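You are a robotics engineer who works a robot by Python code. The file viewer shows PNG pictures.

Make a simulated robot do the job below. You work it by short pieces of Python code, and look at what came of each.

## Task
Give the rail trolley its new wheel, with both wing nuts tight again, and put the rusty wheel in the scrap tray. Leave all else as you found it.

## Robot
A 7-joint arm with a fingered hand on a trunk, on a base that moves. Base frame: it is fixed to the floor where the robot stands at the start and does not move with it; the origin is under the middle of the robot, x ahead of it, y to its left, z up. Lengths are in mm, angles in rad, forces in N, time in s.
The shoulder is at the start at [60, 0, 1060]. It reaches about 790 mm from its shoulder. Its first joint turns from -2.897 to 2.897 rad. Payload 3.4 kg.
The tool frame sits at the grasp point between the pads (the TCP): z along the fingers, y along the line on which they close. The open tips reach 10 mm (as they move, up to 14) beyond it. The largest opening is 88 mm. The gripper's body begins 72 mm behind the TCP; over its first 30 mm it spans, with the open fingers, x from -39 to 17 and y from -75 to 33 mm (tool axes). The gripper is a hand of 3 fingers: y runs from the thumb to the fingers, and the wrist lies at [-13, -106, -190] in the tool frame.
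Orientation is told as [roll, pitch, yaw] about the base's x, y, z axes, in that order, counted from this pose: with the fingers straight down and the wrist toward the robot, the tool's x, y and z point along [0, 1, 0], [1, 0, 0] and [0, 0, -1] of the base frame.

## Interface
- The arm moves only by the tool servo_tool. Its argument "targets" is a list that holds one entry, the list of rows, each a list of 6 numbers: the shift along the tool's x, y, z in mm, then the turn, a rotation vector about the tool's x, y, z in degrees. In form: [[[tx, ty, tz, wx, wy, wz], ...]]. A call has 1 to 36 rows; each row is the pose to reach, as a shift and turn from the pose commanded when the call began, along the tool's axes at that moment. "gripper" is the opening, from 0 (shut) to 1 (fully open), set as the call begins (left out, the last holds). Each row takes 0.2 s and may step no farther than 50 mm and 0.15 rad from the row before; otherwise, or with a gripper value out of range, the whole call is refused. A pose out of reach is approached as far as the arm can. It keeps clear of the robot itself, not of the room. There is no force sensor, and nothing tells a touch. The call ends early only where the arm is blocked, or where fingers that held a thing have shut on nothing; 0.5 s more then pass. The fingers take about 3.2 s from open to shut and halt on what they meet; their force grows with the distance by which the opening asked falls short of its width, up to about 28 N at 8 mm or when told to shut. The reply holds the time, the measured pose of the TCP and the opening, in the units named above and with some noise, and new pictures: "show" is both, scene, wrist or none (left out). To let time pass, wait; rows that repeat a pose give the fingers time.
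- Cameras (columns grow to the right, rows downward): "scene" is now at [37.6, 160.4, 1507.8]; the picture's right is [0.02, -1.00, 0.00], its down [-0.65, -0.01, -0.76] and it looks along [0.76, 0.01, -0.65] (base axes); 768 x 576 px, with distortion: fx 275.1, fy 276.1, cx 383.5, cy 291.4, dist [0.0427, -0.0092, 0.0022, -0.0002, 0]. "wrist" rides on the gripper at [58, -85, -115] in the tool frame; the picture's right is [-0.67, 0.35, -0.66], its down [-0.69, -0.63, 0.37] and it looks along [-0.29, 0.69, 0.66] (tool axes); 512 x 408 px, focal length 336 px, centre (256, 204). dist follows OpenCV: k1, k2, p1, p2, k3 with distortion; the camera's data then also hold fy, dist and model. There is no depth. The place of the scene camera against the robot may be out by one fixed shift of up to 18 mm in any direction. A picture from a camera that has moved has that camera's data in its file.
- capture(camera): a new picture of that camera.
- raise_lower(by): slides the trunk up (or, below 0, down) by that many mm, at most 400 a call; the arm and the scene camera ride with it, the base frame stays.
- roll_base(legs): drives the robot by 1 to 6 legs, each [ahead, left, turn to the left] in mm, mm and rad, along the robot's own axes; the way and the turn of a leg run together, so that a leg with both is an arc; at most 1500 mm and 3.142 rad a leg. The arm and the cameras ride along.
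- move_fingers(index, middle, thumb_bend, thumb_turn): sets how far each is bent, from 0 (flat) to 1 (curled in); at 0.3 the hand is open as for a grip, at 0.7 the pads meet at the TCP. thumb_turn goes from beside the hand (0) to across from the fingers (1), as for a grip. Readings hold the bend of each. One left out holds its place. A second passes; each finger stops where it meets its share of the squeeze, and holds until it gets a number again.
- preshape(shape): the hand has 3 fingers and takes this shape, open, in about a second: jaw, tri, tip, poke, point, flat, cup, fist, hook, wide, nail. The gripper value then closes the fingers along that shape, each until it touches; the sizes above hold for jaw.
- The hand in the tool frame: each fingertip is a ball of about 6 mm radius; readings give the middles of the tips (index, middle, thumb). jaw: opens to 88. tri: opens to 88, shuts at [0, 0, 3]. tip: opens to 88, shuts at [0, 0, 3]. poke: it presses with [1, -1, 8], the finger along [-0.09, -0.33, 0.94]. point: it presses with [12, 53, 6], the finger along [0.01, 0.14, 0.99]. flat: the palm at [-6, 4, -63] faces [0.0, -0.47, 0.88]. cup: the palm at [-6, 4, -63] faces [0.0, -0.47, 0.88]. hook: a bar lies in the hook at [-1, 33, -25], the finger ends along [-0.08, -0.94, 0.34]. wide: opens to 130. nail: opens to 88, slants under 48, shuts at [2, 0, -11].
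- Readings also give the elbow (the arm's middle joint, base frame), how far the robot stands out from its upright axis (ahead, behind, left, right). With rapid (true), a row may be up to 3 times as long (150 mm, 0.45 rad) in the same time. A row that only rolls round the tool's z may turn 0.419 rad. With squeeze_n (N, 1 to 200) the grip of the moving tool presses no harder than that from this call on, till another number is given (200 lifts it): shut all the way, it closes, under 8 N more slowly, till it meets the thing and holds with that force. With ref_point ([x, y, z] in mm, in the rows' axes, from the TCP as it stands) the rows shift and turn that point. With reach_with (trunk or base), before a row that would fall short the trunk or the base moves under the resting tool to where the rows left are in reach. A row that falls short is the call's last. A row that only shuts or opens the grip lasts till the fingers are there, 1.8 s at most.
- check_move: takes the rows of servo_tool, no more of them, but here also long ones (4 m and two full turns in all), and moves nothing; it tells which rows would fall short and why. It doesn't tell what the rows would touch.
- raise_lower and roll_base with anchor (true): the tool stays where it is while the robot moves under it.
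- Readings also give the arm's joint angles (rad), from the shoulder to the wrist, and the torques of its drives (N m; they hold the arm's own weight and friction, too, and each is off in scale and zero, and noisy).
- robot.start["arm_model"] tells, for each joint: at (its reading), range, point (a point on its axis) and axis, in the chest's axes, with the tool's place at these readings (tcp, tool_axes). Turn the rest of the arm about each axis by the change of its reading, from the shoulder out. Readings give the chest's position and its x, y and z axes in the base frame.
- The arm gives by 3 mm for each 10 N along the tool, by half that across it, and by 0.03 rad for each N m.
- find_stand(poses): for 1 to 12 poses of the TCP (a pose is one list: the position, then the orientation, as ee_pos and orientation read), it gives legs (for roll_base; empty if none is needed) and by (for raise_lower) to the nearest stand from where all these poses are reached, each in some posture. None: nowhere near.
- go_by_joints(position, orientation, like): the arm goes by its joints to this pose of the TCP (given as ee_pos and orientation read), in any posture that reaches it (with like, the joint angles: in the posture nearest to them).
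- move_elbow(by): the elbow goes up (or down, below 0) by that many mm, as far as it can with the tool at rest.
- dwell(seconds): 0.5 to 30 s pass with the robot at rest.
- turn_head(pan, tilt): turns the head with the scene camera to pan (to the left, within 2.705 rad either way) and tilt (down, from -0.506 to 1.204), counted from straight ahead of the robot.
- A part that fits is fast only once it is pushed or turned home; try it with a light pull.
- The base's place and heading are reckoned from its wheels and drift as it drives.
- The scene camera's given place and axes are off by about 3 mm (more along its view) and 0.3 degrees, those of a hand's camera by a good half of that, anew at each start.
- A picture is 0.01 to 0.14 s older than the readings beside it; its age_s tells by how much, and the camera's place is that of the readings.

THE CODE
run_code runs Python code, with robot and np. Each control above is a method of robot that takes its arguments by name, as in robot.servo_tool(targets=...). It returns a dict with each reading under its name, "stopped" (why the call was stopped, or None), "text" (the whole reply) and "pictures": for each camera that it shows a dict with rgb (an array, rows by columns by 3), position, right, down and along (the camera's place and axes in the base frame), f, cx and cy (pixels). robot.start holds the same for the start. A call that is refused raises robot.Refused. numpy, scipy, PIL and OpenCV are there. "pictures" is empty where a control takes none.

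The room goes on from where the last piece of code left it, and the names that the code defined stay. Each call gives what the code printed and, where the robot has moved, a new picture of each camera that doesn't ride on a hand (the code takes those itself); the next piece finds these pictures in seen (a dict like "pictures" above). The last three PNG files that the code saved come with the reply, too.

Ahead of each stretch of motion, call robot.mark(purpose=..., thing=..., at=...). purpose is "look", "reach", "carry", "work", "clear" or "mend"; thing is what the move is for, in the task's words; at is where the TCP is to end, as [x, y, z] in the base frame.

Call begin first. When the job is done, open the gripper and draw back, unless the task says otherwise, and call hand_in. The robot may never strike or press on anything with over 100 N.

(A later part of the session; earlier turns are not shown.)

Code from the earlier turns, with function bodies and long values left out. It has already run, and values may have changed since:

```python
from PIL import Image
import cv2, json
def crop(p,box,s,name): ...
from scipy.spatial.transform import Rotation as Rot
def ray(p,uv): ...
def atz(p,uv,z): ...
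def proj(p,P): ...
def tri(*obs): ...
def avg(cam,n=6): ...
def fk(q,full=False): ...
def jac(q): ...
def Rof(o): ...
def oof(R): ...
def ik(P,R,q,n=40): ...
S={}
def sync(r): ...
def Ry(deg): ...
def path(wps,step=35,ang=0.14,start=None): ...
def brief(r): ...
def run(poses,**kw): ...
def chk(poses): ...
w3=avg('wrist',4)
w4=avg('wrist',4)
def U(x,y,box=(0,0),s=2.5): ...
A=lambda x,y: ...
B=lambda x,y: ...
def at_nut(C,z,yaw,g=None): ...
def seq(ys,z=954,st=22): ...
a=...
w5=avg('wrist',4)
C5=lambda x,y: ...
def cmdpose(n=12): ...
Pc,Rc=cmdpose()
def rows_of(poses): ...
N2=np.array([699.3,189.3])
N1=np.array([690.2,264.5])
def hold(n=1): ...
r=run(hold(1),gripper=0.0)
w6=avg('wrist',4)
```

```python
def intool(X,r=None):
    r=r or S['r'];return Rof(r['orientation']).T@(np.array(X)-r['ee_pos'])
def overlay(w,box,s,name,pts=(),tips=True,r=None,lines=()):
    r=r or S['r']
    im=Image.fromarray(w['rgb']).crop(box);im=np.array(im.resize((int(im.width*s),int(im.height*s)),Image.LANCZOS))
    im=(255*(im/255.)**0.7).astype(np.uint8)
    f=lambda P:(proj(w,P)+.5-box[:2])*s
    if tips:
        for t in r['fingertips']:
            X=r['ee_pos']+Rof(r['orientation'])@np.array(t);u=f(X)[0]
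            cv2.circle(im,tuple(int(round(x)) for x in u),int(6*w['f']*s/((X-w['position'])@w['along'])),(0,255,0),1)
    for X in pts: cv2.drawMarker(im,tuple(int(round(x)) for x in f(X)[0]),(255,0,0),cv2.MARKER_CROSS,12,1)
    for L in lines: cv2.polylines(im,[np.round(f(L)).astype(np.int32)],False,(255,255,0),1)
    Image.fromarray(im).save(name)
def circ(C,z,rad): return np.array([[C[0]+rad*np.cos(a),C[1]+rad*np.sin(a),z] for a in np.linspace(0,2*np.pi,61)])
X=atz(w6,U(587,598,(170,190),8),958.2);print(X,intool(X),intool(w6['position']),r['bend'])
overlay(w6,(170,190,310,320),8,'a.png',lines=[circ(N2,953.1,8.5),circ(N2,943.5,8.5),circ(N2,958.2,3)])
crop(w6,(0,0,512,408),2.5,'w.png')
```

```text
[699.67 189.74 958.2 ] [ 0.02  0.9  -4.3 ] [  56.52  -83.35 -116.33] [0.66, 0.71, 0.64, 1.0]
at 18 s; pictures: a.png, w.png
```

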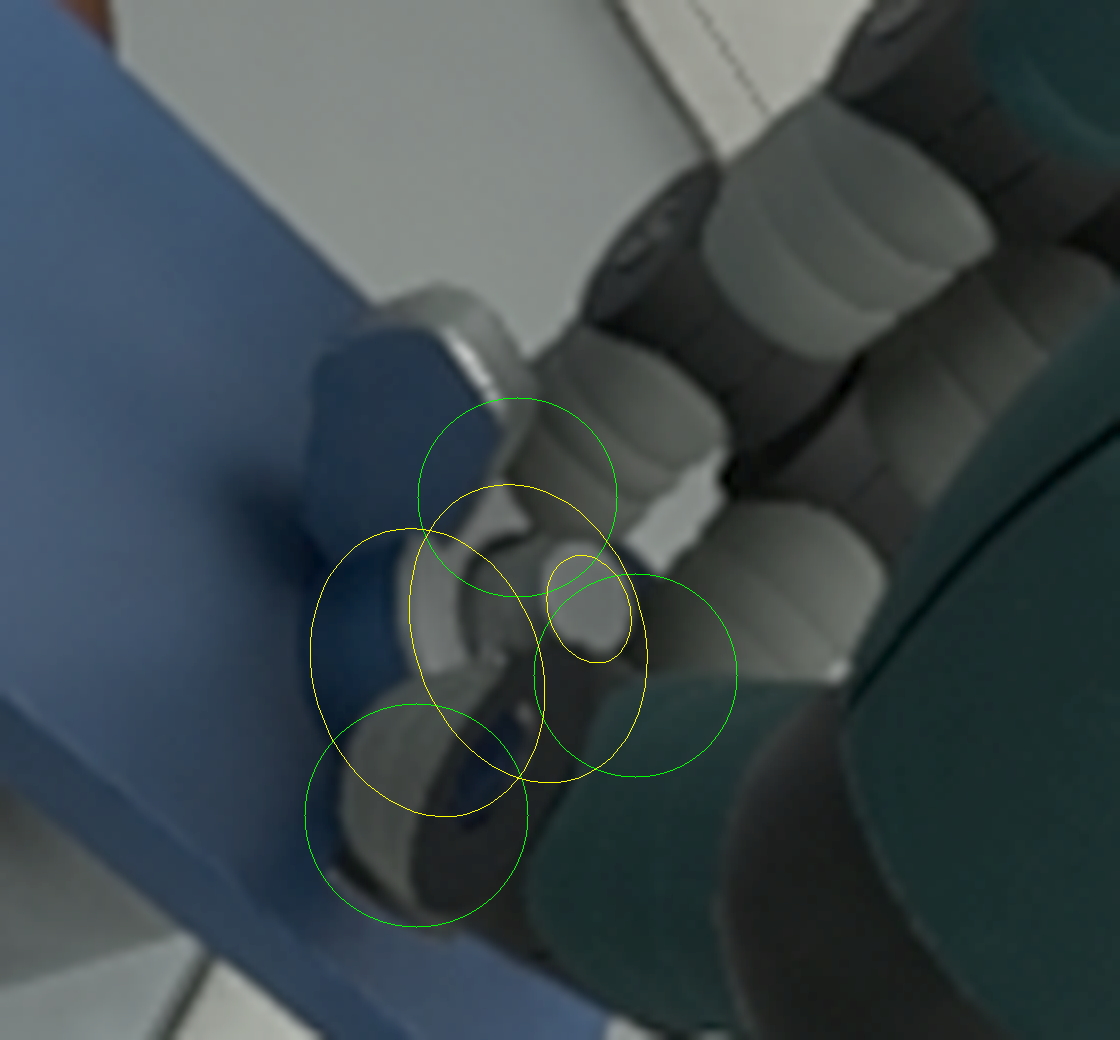

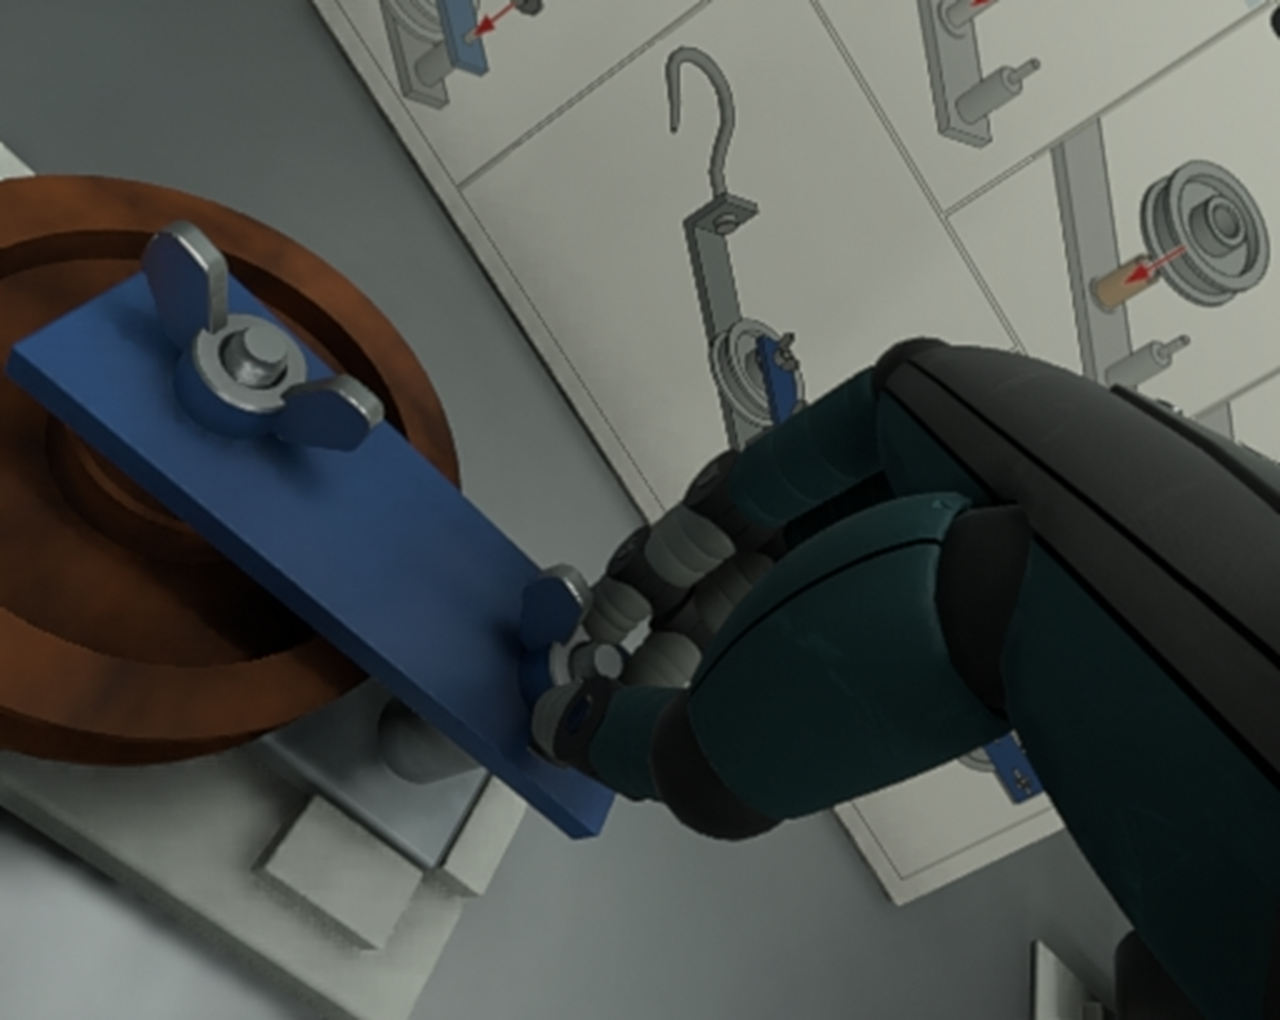

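```python
print(np.array([robot.capture(camera='wrist')['pictures']['wrist']['position'] for i in range(5)]))
def arc(C,z0,z1,y0,y1,st=10,g=None):
    n=int(np.ceil(abs(y1-y0)/st))
    return [at_nut(C,z,y,g) for z,y in zip(np.linspace(z0,z1,n+1)[1:],np.linspace(y0,y1,n+1)[1:])]
robot.mark(purpose='work',thing='right wing nut',at=[699,189,955])
r=run(arc(N2,954.5,955,7,97,8))
w7=avg('wrist',4)
overlay(w7,(170,190,310,320),8,'a.png',lines=[circ(N2,953.1,8.5),circ(N2,943.5,8.5),circ(N2,958.2,3)])
crop(w7,(0,0,512,408),2,'w.png')
```

```text
[[ 609.2  236.9 1069.7]
 [ 609.2  236.9 1069.7]
 [ 609.2  236.9 1069.7]
 [ 609.2  236.9 1069.7]
 [ 609.2  236.9 1069.7]]
t 21.5 pos [702.5, 190.6, 960.2] yaw 96.5 err [4.19 1.42 5.2 ] [ 0.12 -0.51 -0.51] open 1.8 stop None
   tips [[5.9, 5.9, 4.1], [-5.6, 3.0, 2.8], [2.7, -3.1, -0.6]] q [0.079, 0.297, -0.164, 1.545, 0.681, 1.496, -1.93] tau [0.36, -2.8, -0.63, 2.18, -2.36, 2.27, 0.35]
at 22 s; pictures: scene, a.png, w.png
```

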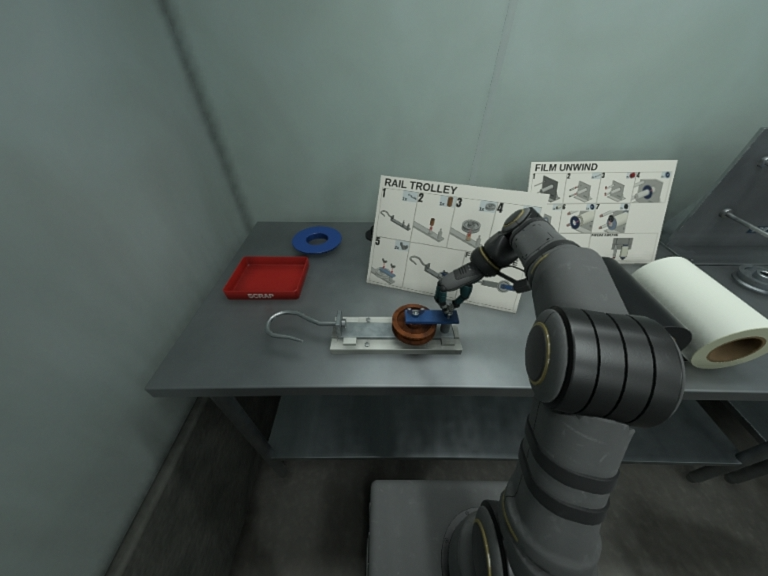

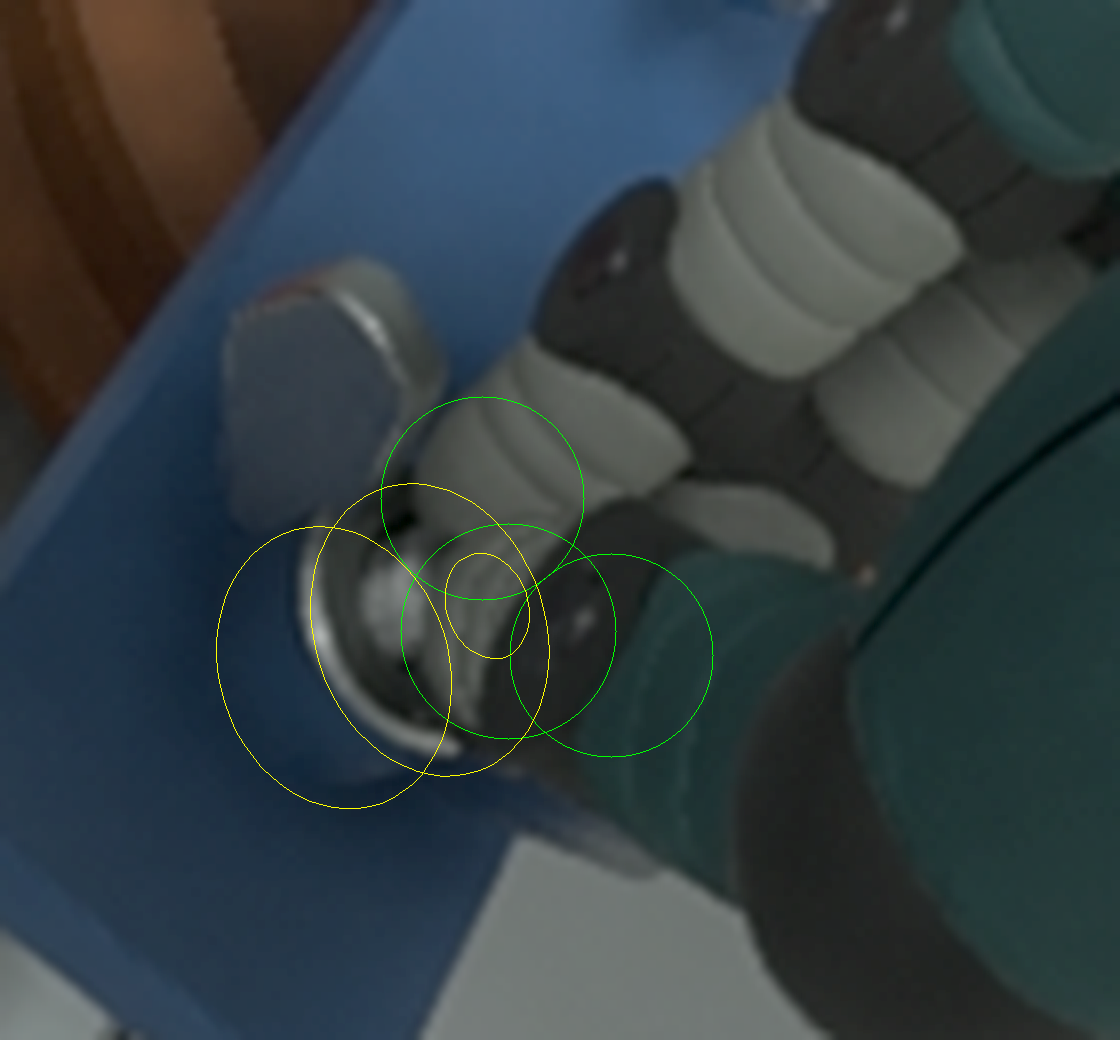

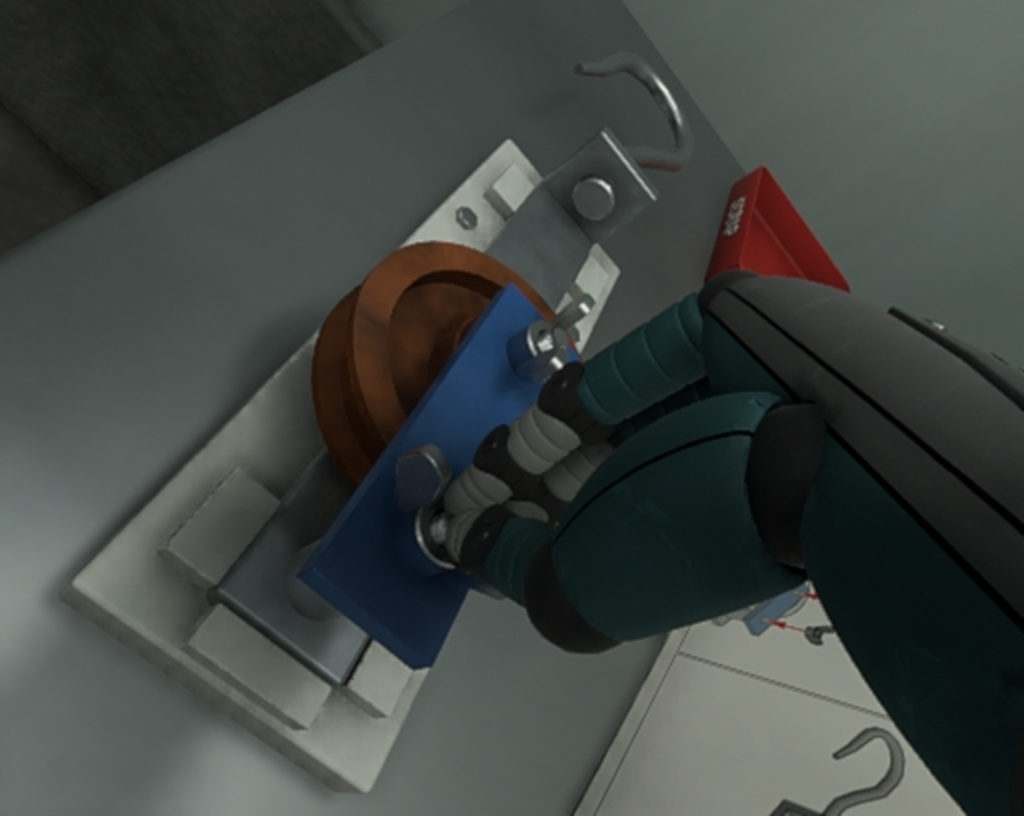

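```python
robot.mark(purpose='reach',thing='right wing nut',at=[700,189,955])
r=run([at_nut(N2,960,97)]*7,gripper=0.55)
w8=avg('wrist',4);r8=r;c8=(S['P'].copy(),S['R'].copy())
overlay(w8,(170,190,310,320),8,'a.png',lines=[circ(N2,953.1,8.5),circ(N2,943.5,8.5),circ(N2,958.2,3)])
if r['opening']>44:
    r=run(arc(N2,960,956,97,-83,20))
    w9=avg('wrist',4);r9=r;c9=(S['P'].copy(),S['R'].copy())
    overlay(w9,(170,190,310,320),8,'b.png',lines=[circ(N2,953.1,8.5),circ(N2,943.5,8.5),circ(N2,958.2,3)])
```

```text
t 23.2 pos [697.5, 189.3, 958.3] yaw 96.7 err [-0.81  0.12 -1.7 ] [-0.18  0.09 -0.34] open 49.1 stop None
   tips [[5.7, 29.8, 2.4], [-8.8, 30.1, 2.9], [0.0, -31.3, 2.5]] q [0.079, 0.295, -0.166, 1.552, 0.67, 1.503, -1.93] tau [0.13, -8.1, -0.13, -4.41, 0.38, 0.17, 0.02]
t 25.7 pos [699.7, 189.7, 956.6] yaw -83.1 err [-0.59  0.28  0.6 ] [-0.04 -0.12 -0.08] open 49.1 stop None
   tips [[5.7, 29.8, 2.4], [-8.8, 30.1, 2.9], [0.0, -31.3, 2.5]] q [0.222, 0.279, 0.628, 1.635, -0.749, 1.583, 2.087] tau [-0.35, -6.8, 0.96, -4.51, -0.41, 0.23, 0.08]
at 26 s; pictures: scene, a.png, b.png
```

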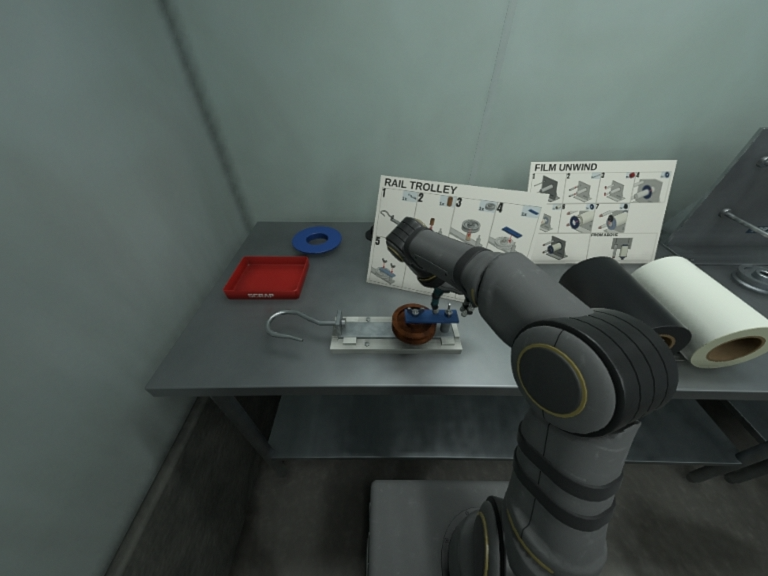

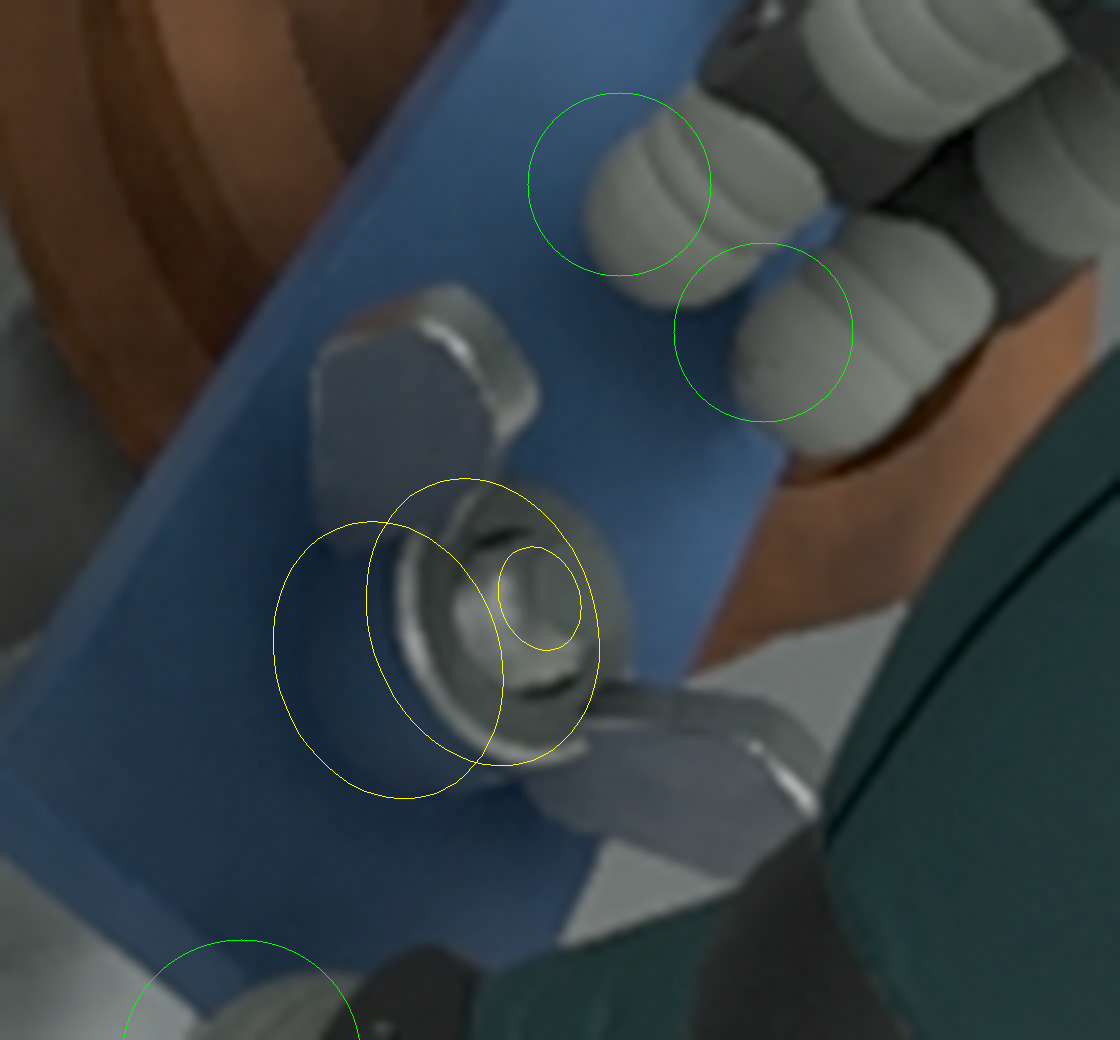

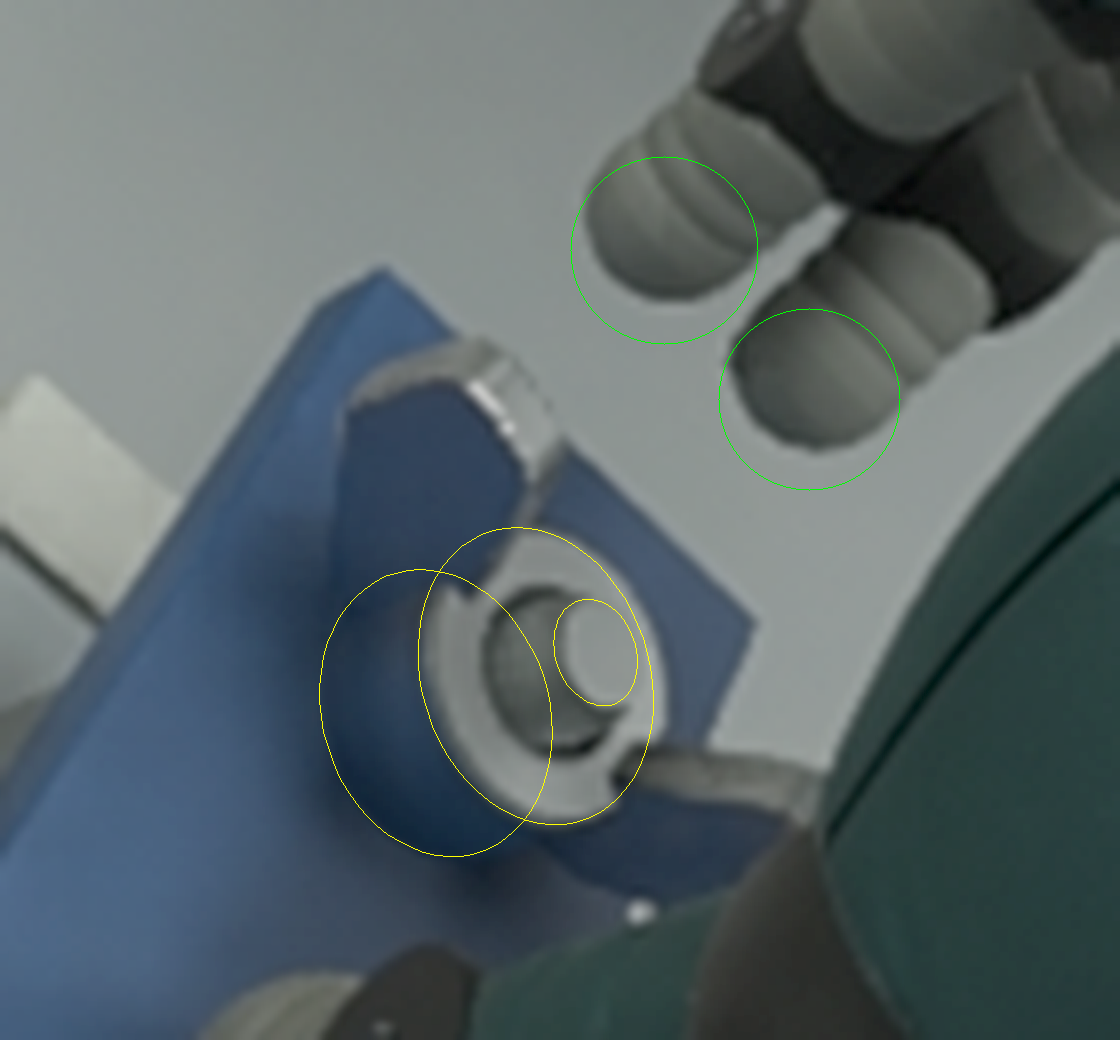

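```python
LOG=[]
def look(n=3):
    w=avg('wrist',n);LOG.append((w,S['r'],S['P'].copy(),S['R'].copy()));return w
LOG+= [(w8,r8,*c8),(w9,r9,*c9)]
def camR(w): 
    u,_,v=np.linalg.svd(np.array([w['right'],w['down'],w['along']]).T);return u@v
def mountstats():
    for w,r,P,R in LOG: print(R.T@(w['position']-P),np.degrees(Rot.from_matrix(R.T@camR(w)).as_rotvec()),'|',intool(w['position'],r),np.degrees(Rot.from_matrix(Rof(r['orientation']).T@camR(w)).as_rotvec()))
def nutlines(N,h=0): return [circ(N,953.1+h,8.5),circ(N,943.5+h,8.5),circ(N,958.2,3)]
BX=(170,190,310,320)
r=run([at_nut(N2,953,-83)]*2,gripper=0.0,squeeze_n=9)
r=run(hold(1),gripper=0.0)
w=look();overlay(w,BX,8,'a.png',lines=nutlines(N2),tips=False)
print(r['bend'])
```

```text
t 26.7 pos [699.8, 188.2, 952.5] yaw -83.1 err [-0.49 -1.22 -0.5 ] [-0.06 -0.01 -0.08] open 27.3 stop None
   tips [[5.1, 18.6, 2.5], [-9.9, 17.2, 3.8], [0.0, -21.4, 3.0]] q [0.22, 0.286, 0.625, 1.639, -0.75, 1.576, 2.091] tau [0.05, -7.29, 1.0, -4.19, -0.4, 0.17, 0.03]
t 27.7 pos [699.9, 188.6, 952.4] yaw -83.0 err [-0.39 -0.82 -0.6 ] [-0.06 -0.01  0.04] open 8.1 stop None
   tips [[4.9, 8.2, 3.2], [-9.4, 9.3, 4.1], [0.3, -13.9, 3.2]] q [0.22, 0.286, 0.625, 1.639, -0.75, 1.576, 2.091] tau [0.09, -6.85, 0.79, -4.2, -0.57, 0.41, 0.05]
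[0.68, 0.67, 0.64, 1.0]
at 28 s; pictures: scene, a.png
```

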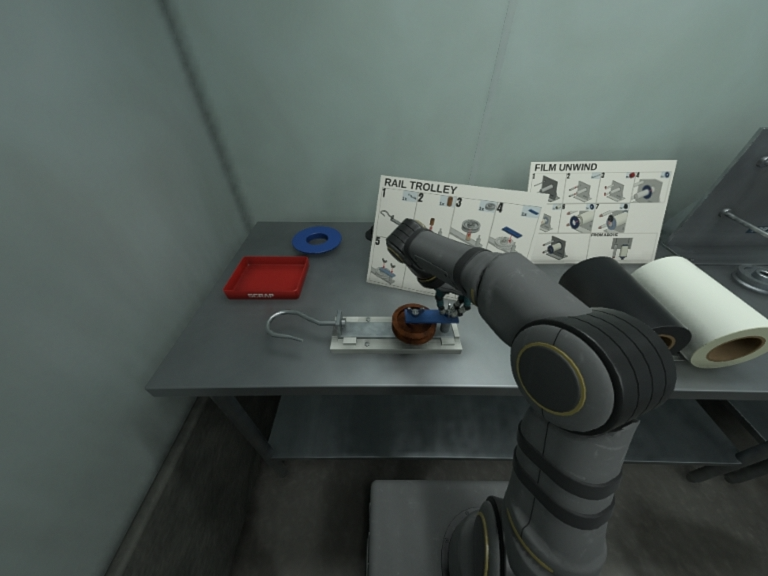

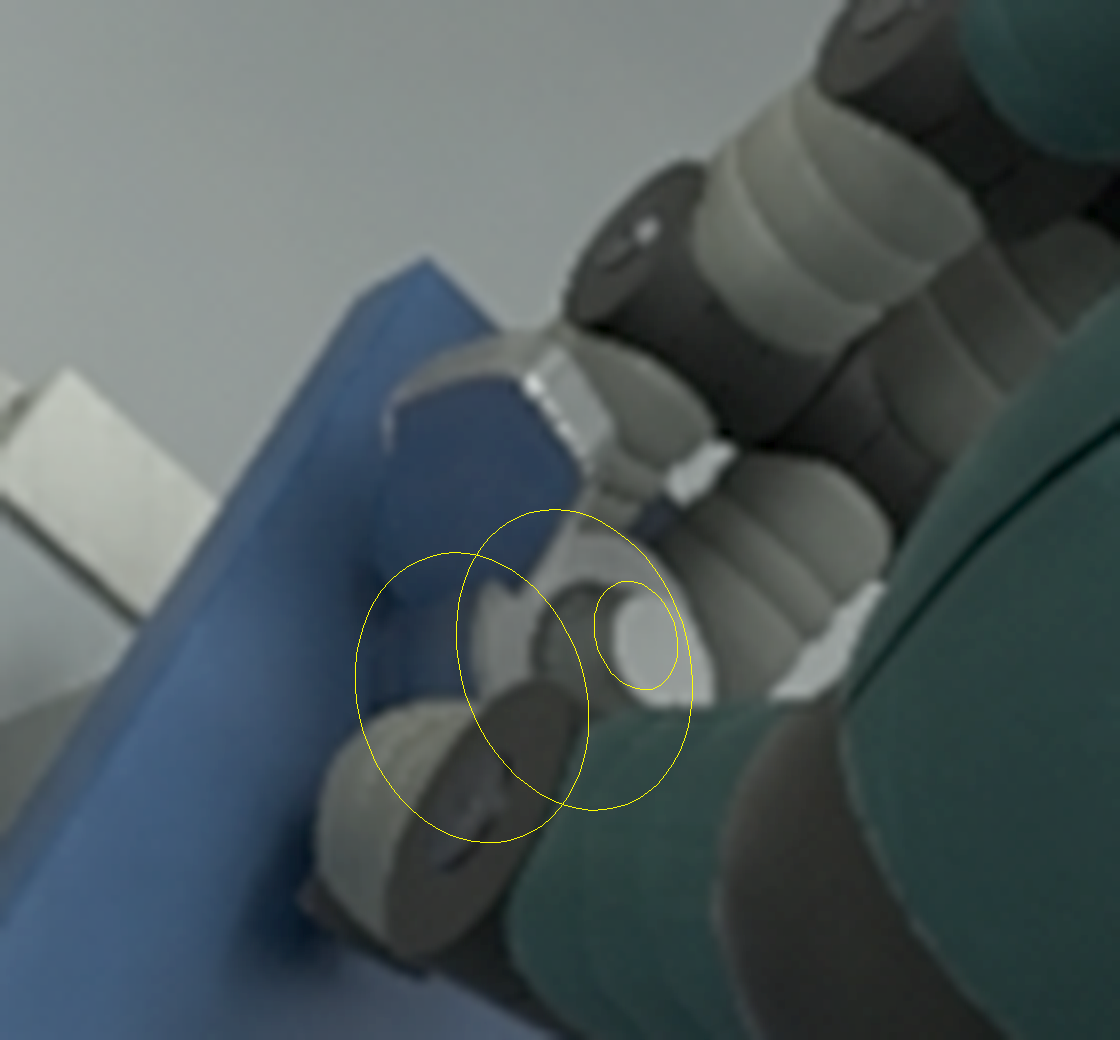

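```python
robot.mark(purpose='work',thing='right wing nut',at=[698,189,954])
G=np.array([-1.3,0,0])
r=run(arc(N2,953,953.8,-83,97,10))
w=look();overlay(w,BX,8,'a.png',lines=nutlines(N2),tips=False)
mountstats()
```

```text
t 31.9 pos [697.4, 190.4, 953.0] yaw 96.5 err [-0.61  1.26 -0.8 ] [ 0.13 -0.16 -0.46] open 6.7 stop None
   tips [[5.4, 10.2, 2.8], [-9.4, 9.3, 4.1], [-0.1, -12.7, 3.3]] q [0.103, 0.295, -0.134, 1.571, 0.67, 1.48, -1.937] tau [1.64, -8.0, -1.16, -5.57, -0.03, -0.64, -0.15]
[  56.08  -85.78 -116.3 ] [-41.45  46.58 131.2 ] | [  55.01  -86.68 -117.63] [-41.46  46.8  130.79]
[  58.6   -83.36 -115.7 ] [-41.56  46.86 130.89] | [  59.27  -82.98 -115.06] [-41.61  46.75 130.77]
[  58.52  -83.47 -115.5 ] [-41.46  46.79 130.89] | [  59.06  -84.08 -116.18] [-41.46  46.71 130.93]
[  58.09  -84.9  -115.1 ] [-41.96  46.87 131.03] | [  56.6   -86.44 -116.24] [-41.46  46.9  130.75]
at 32 s; pictures: scene, a.png
```

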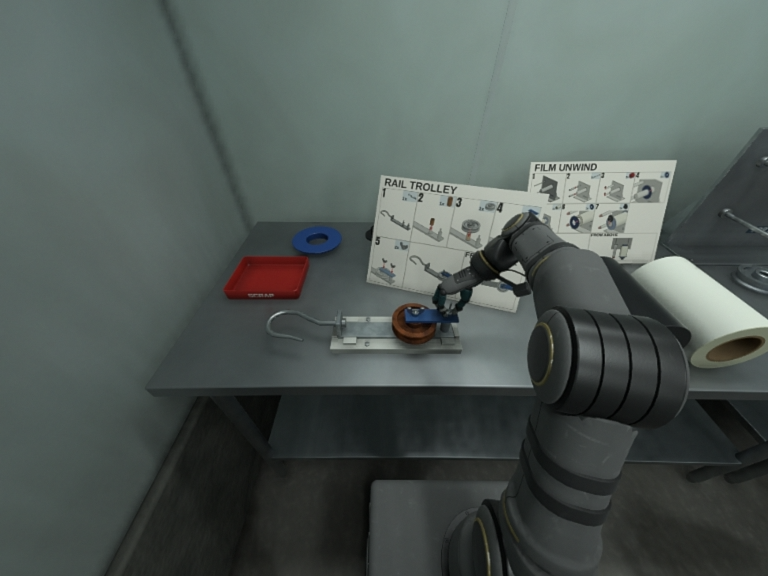

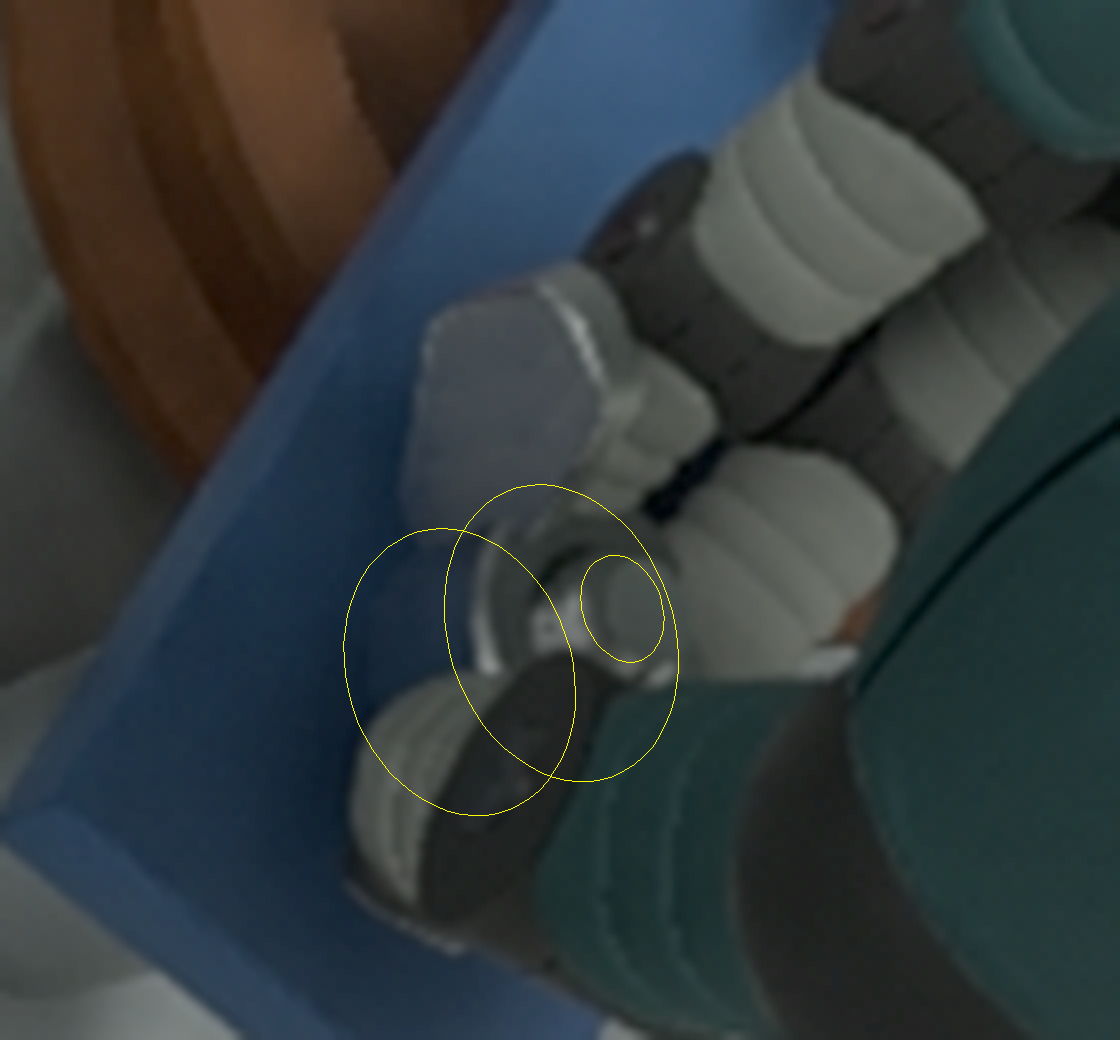

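```python
CAMOFF=np.array([-1.4,1.1,-0.6])
def look(n=3):
    w=avg('wrist',n);LOG.append((dict(w),S['r'],S['P'].copy(),S['R'].copy()));w['position']=w['position']+CAMOFF;return w
N2=np.array([697.9,190.4]);N1=np.array([688.8,265.6])
ZP=942.9
def nutlines(N,h=0): return [circ(N,ZP+9.6+h,8.5),circ(N,ZP+h,8.5),circ(N,ZP+14.7,3)]
def force(r=None):
    r=r or S['r'];return r['joint torques']
robot.mark(purpose='work',thing='right wing nut',at=[698,190,957])
r=run(hold(1),gripper=0.52)
r=run(arc(N2,954,953.8,97,-90,21))
a=arc(N2,953.8,954.5,-90,60,11)+arc(N2,954.5,957,60,95,11)
r=run(hold(1)+a,gripper=0.0);print(len(a))
w=look();overlay(w,BX,8,'a.png',lines=nutlines(N2),tips=False)
```

```text
t 33.4 pos [697.3, 188.9, 952.8] yaw 96.8 err [-0.71 -0.24 -1.  ] [-0.01  0.11 -0.17] open 44.8 stop None
   tips [[4.6, 29.0, 2.7], [-9.5, 28.9, 3.7], [0.1, -30.0, 2.4]] q [0.105, 0.298, -0.136, 1.566, 0.667, 1.487, -1.937] tau [0.07, -8.15, -0.03, -4.31, 0.37, 0.18, 0.03]
Traceback (most recent call last):
  File "code23", line 12, in <module>
    r=run(arc(N2,954,953.8,97,-90,21))
  File "code9", line 27, in run
    r=robot.servo_tool(targets=[rows_of(ch)],**kw);kw.pop('gripper',None)
Refused: row 1 steps farther than a row can; nothing moved
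at 33 s; pictures: scene
```

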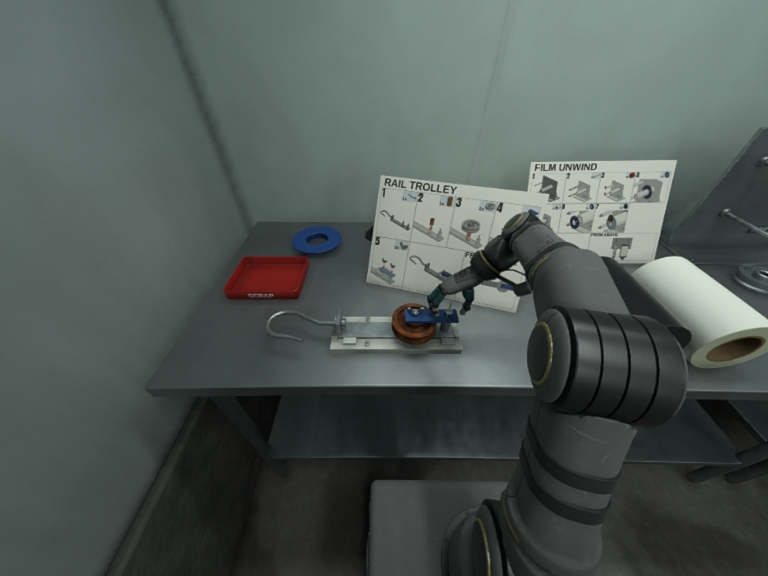

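```python
def arc2(C,z1,y0,y1,st=10,g=None,P0=None):
    g=G if g is None else g
    c0=(S['P'] if P0 is None else P0)+Ry(y0)@g;c1=np.r_[C,z1]
    n=int(np.ceil(abs(y1-y0)/st))
    if st>8.5: n=max(n,min(int(np.ceil(abs(y1-y0)/8.5)),int(np.ceil((np.linalg.norm(c1-c0)+np.radians(abs(y1-y0))*np.linalg.norm(g[:2]))/0.95))))
    return [at_nut(c[:2],c[2],y,g) for c,y in zip(np.linspace(c0,c1,n+1)[1:],np.linspace(y0,y1,n+1)[1:])]
w=look();overlay(w,BX,8,'b.png',lines=nutlines(N2),tips=False)
r=run(arc2(N2,953.8,97,-90,21))
a=arc(N2,953.8,954.5,-90,60,11)+arc(N2,954.5,957,60,95,9)
r=run(hold(1)+a,gripper=0.0);print(len(a))
w=look();overlay(w,BX,8,'a.png',lines=nutlines(N2),tips=False)
```

```text
t 35.9 pos [699.2, 190.6, 952.7] yaw -90.4 err [ 0.   0.2 -1.1] [-0.17 -0.11 -0.41] open 45.0 stop None
   tips [[4.6, 29.0, 2.7], [-9.5, 28.9, 3.7], [0.1, -30.0, 2.4]] q [0.227, 0.346, 0.658, 1.574, -0.747, 1.674, 2.203] tau [-0.33, -7.33, 1.03, -4.47, -0.41, 0.24, 0.06]
t 41.8 pos [697.5, 190.1, 954.2] yaw 94.6 err [ 0.9  -0.19 -2.8 ] [-0.26  0.32 -0.41] open 6.9 stop None
   tips [[5.2, 10.1, 3.6], [-10.3, 6.4, 3.8], [-0.2, -11.6, 1.9]] q [0.108, 0.279, -0.126, 1.583, 0.665, 1.463, -1.901] tau [0.88, -10.2, -0.35, -6.24, 0.71, 0.25, 0.01]
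18
at 42 s; pictures: scene, b.png, a.png
```

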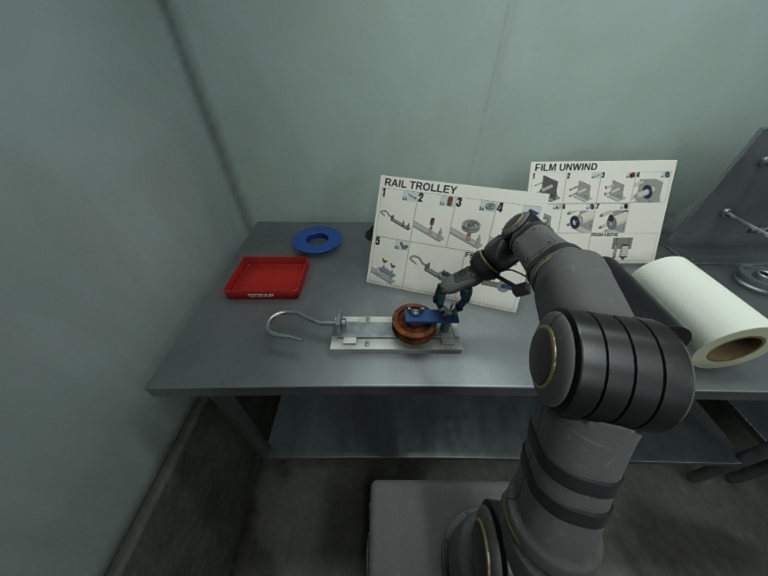

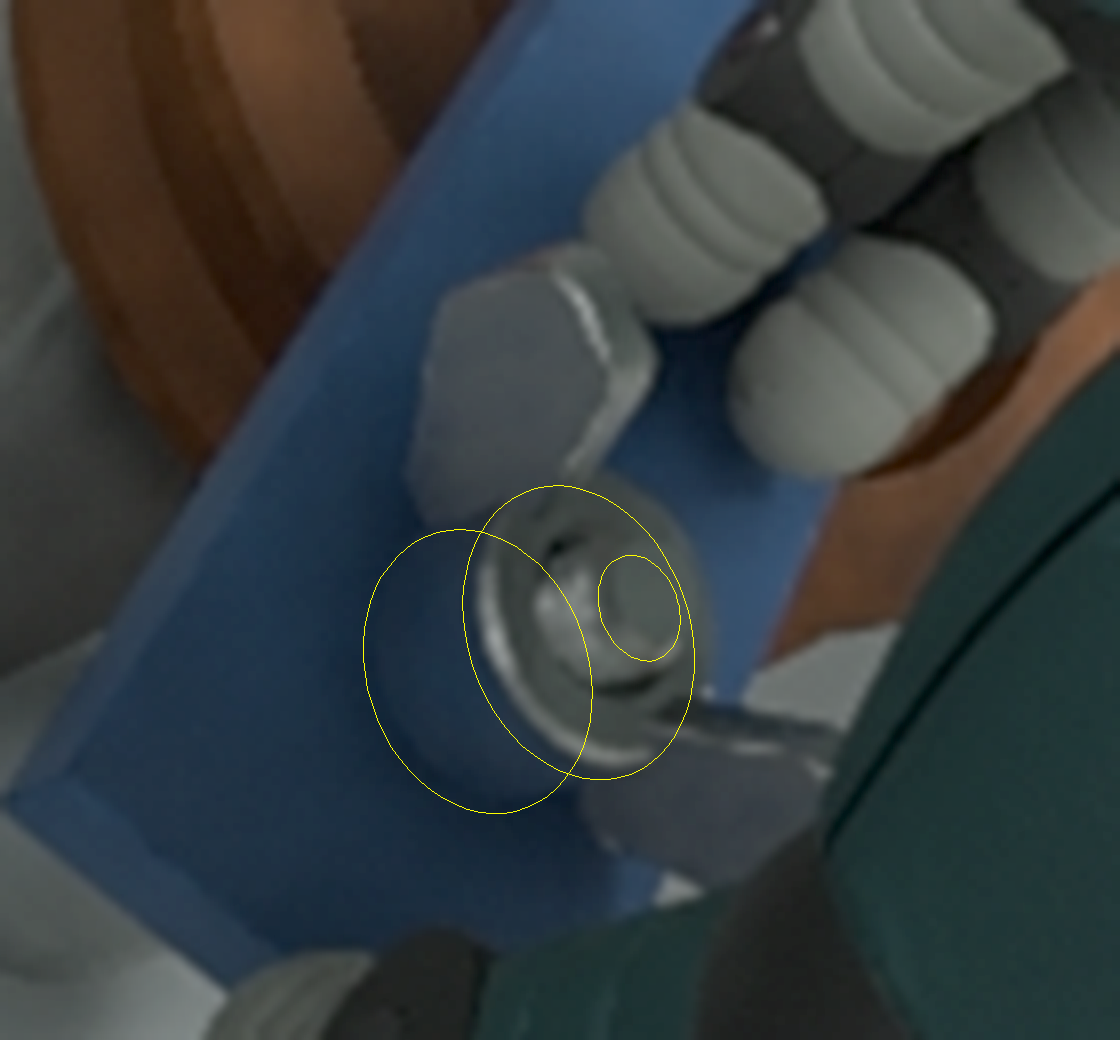

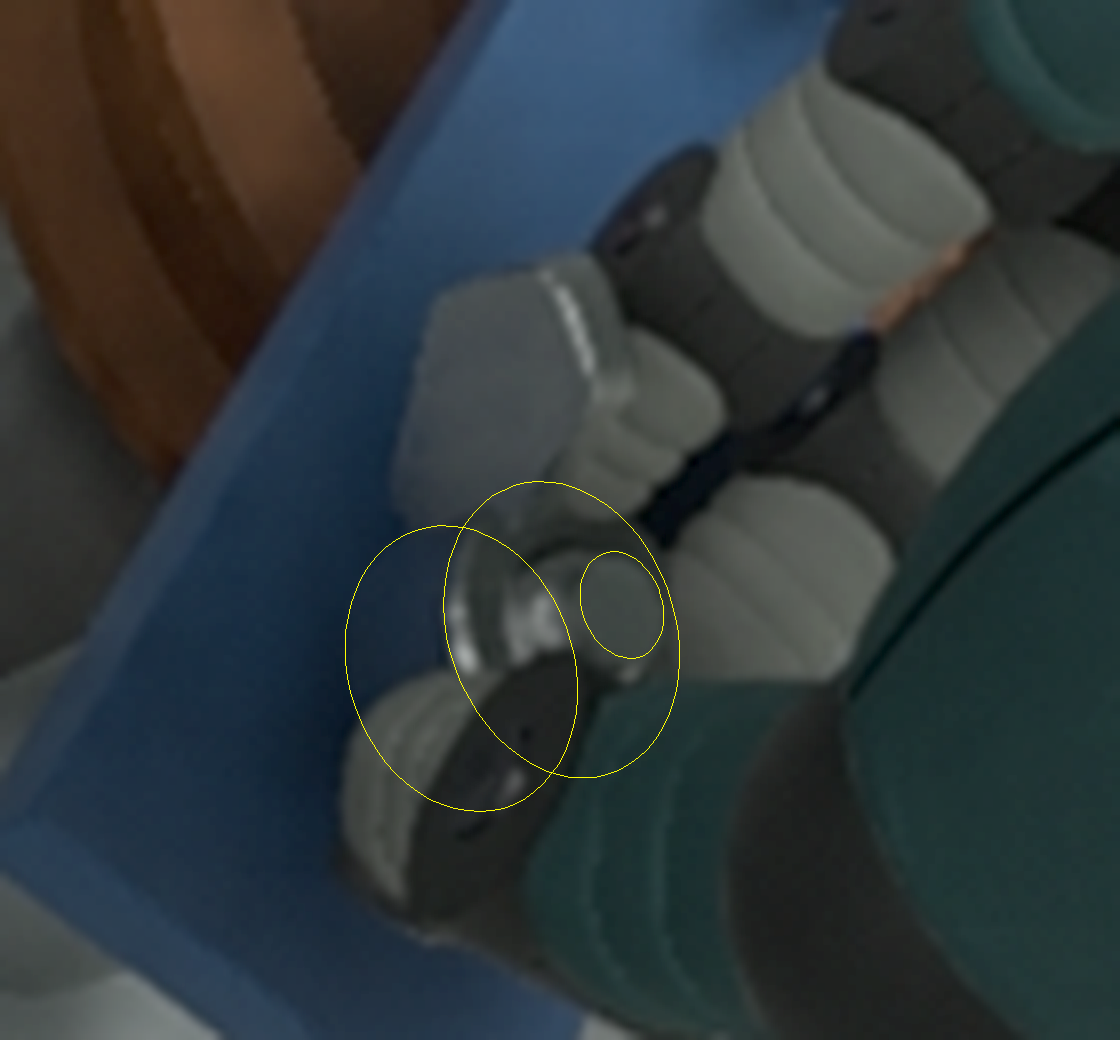

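```python
def pull(r,base=(-8.05,-4.35)):
    t=r['joint torques'];return (base[0]-t[1])/0.39,(base[1]-t[3])/0.31
def unscrew(N,z,y0=95,ya=-88,yb=95):
    r=run(hold(1)+arc2(N,z,y0,ya,21),gripper=0.52)
    if r['stopped']: return r
    r=run(hold(1)+arc(N,z,z+.6,ya,yb-35,11)+arc(N,z+.6,z+3,yb-35,yb,9),gripper=0.0)
    print('pull',pull(r));return r
r=unscrew(N2,954.3)
w=look();overlay(w,BX,8,'a.png',lines=nutlines(N2),tips=False)
```

```text
t 45.8 pos [698.7, 190.1, 954.1] yaw -88.2 err [-0.5  -0.35 -0.2 ] [-0.11 -0.   -0.18] open 43.9 stop None
   tips [[5.2, 29.1, 3.1], [-8.9, 29.2, 3.7], [0.4, -28.2, 3.0]] q [0.264, 0.337, 0.696, 1.593, -0.763, 1.656, 2.178] tau [-0.35, -7.2, 1.04, -4.34, -0.47, 0.22, 0.06]
t 51.5 pos [696.7, 190.0, 954.4] yaw 94.8 err [ 0.1  -0.29 -2.9 ] [-0.16 -0.13 -0.23] open 7.1 stop None
   tips [[4.4, 9.7, 4.5], [-10.4, 8.9, 3.6], [-1.5, -11.9, 2.4]] q [0.136, 0.272, -0.093, 1.59, 0.658, 1.454, -1.904] tau [0.78, -10.47, -0.06, -6.66, 0.73, 0.38, 0.01]
pull (6.205128205128204, 7.451612903225808)
at 52 s; pictures: scene, a.png
```

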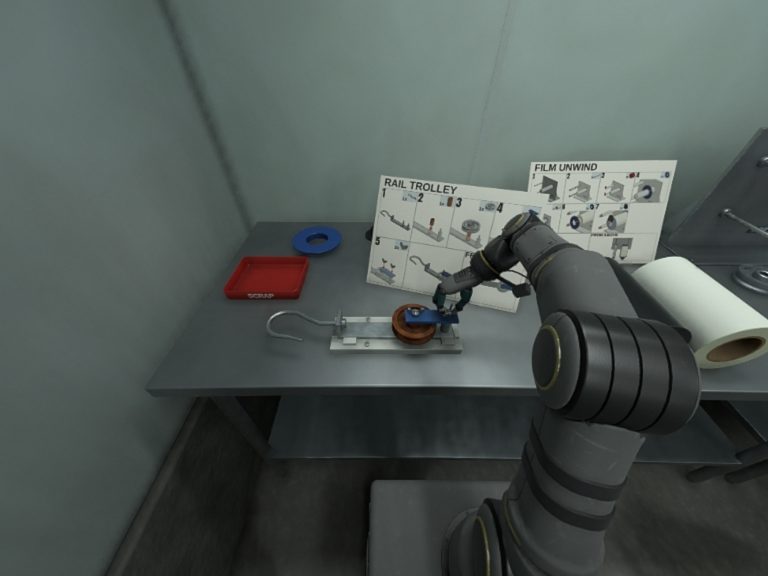

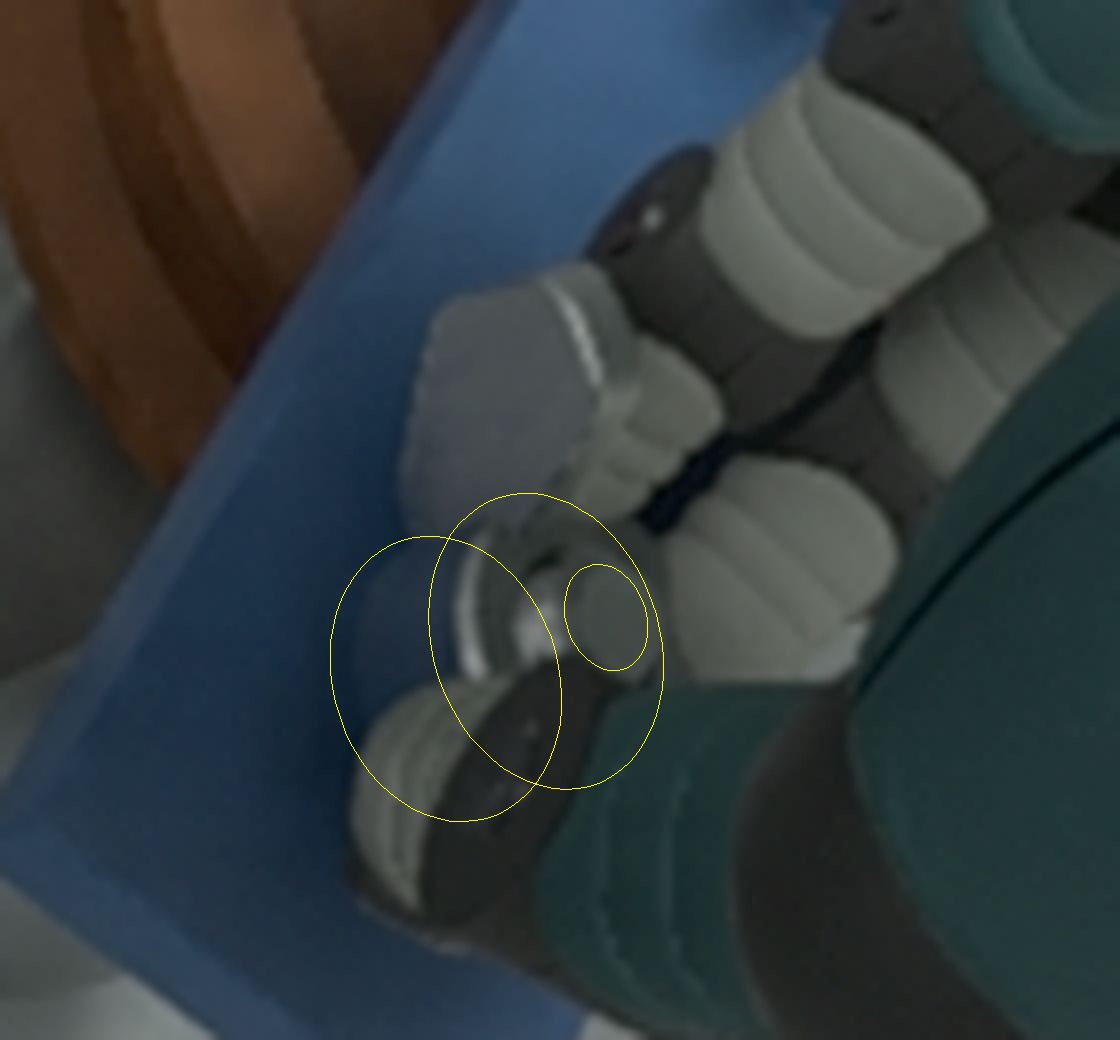

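```python
def unscrew(N,z,y0=95,ya=-88,yb=95,name='b.png'):
    r=run(hold(1)+arc2(N,z,y0,ya,21),gripper=0.52)
    if r['stopped']: return r
    w=look();overlay(w,BX,8,name,tips=False)
    r=run(hold(1)+arc(N,z,z+.6,ya,yb-35,11)+arc(N,z+.6,z+3,yb-35,yb,9),gripper=0.0)
    print('pull',pull(r));return r
r=unscrew(N2,954.7)
w=look();overlay(w,BX,8,'a.png',lines=nutlines(N2),tips=False)
```

```text
t 55.5 pos [700.2, 189.7, 955.2] yaw -88.1 err [ 1.   -0.75  0.5 ] [-0.35  0.16 -0.06] open 45.9 stop None
   tips [[5.2, 28.3, 2.5], [-9.0, 29.1, 2.2], [-1.0, -29.5, 2.9]] q [0.286, 0.347, 0.73, 1.59, -0.777, 1.667, 2.182] tau [-0.33, -6.99, 1.13, -4.43, -0.45, 0.24, 0.07]
t 61.6 pos [697.7, 190.2, 955.1] yaw 94.5 err [ 1.1  -0.09 -2.6 ] [ 0.14 -0.33 -0.46] open 7.8 stop None
   tips [[4.8, 9.6, 3.0], [-8.7, 8.8, 2.9], [0.2, -11.5, 2.7]] q [0.154, 0.271, -0.077, 1.592, 0.661, 1.452, -1.904] tau [0.8, -9.71, -0.28, -6.54, 0.56, -0.08, 0.01]
pull (4.256410256410256, 7.06451612903226)
at 62 s; pictures: scene, b.png, a.png
```

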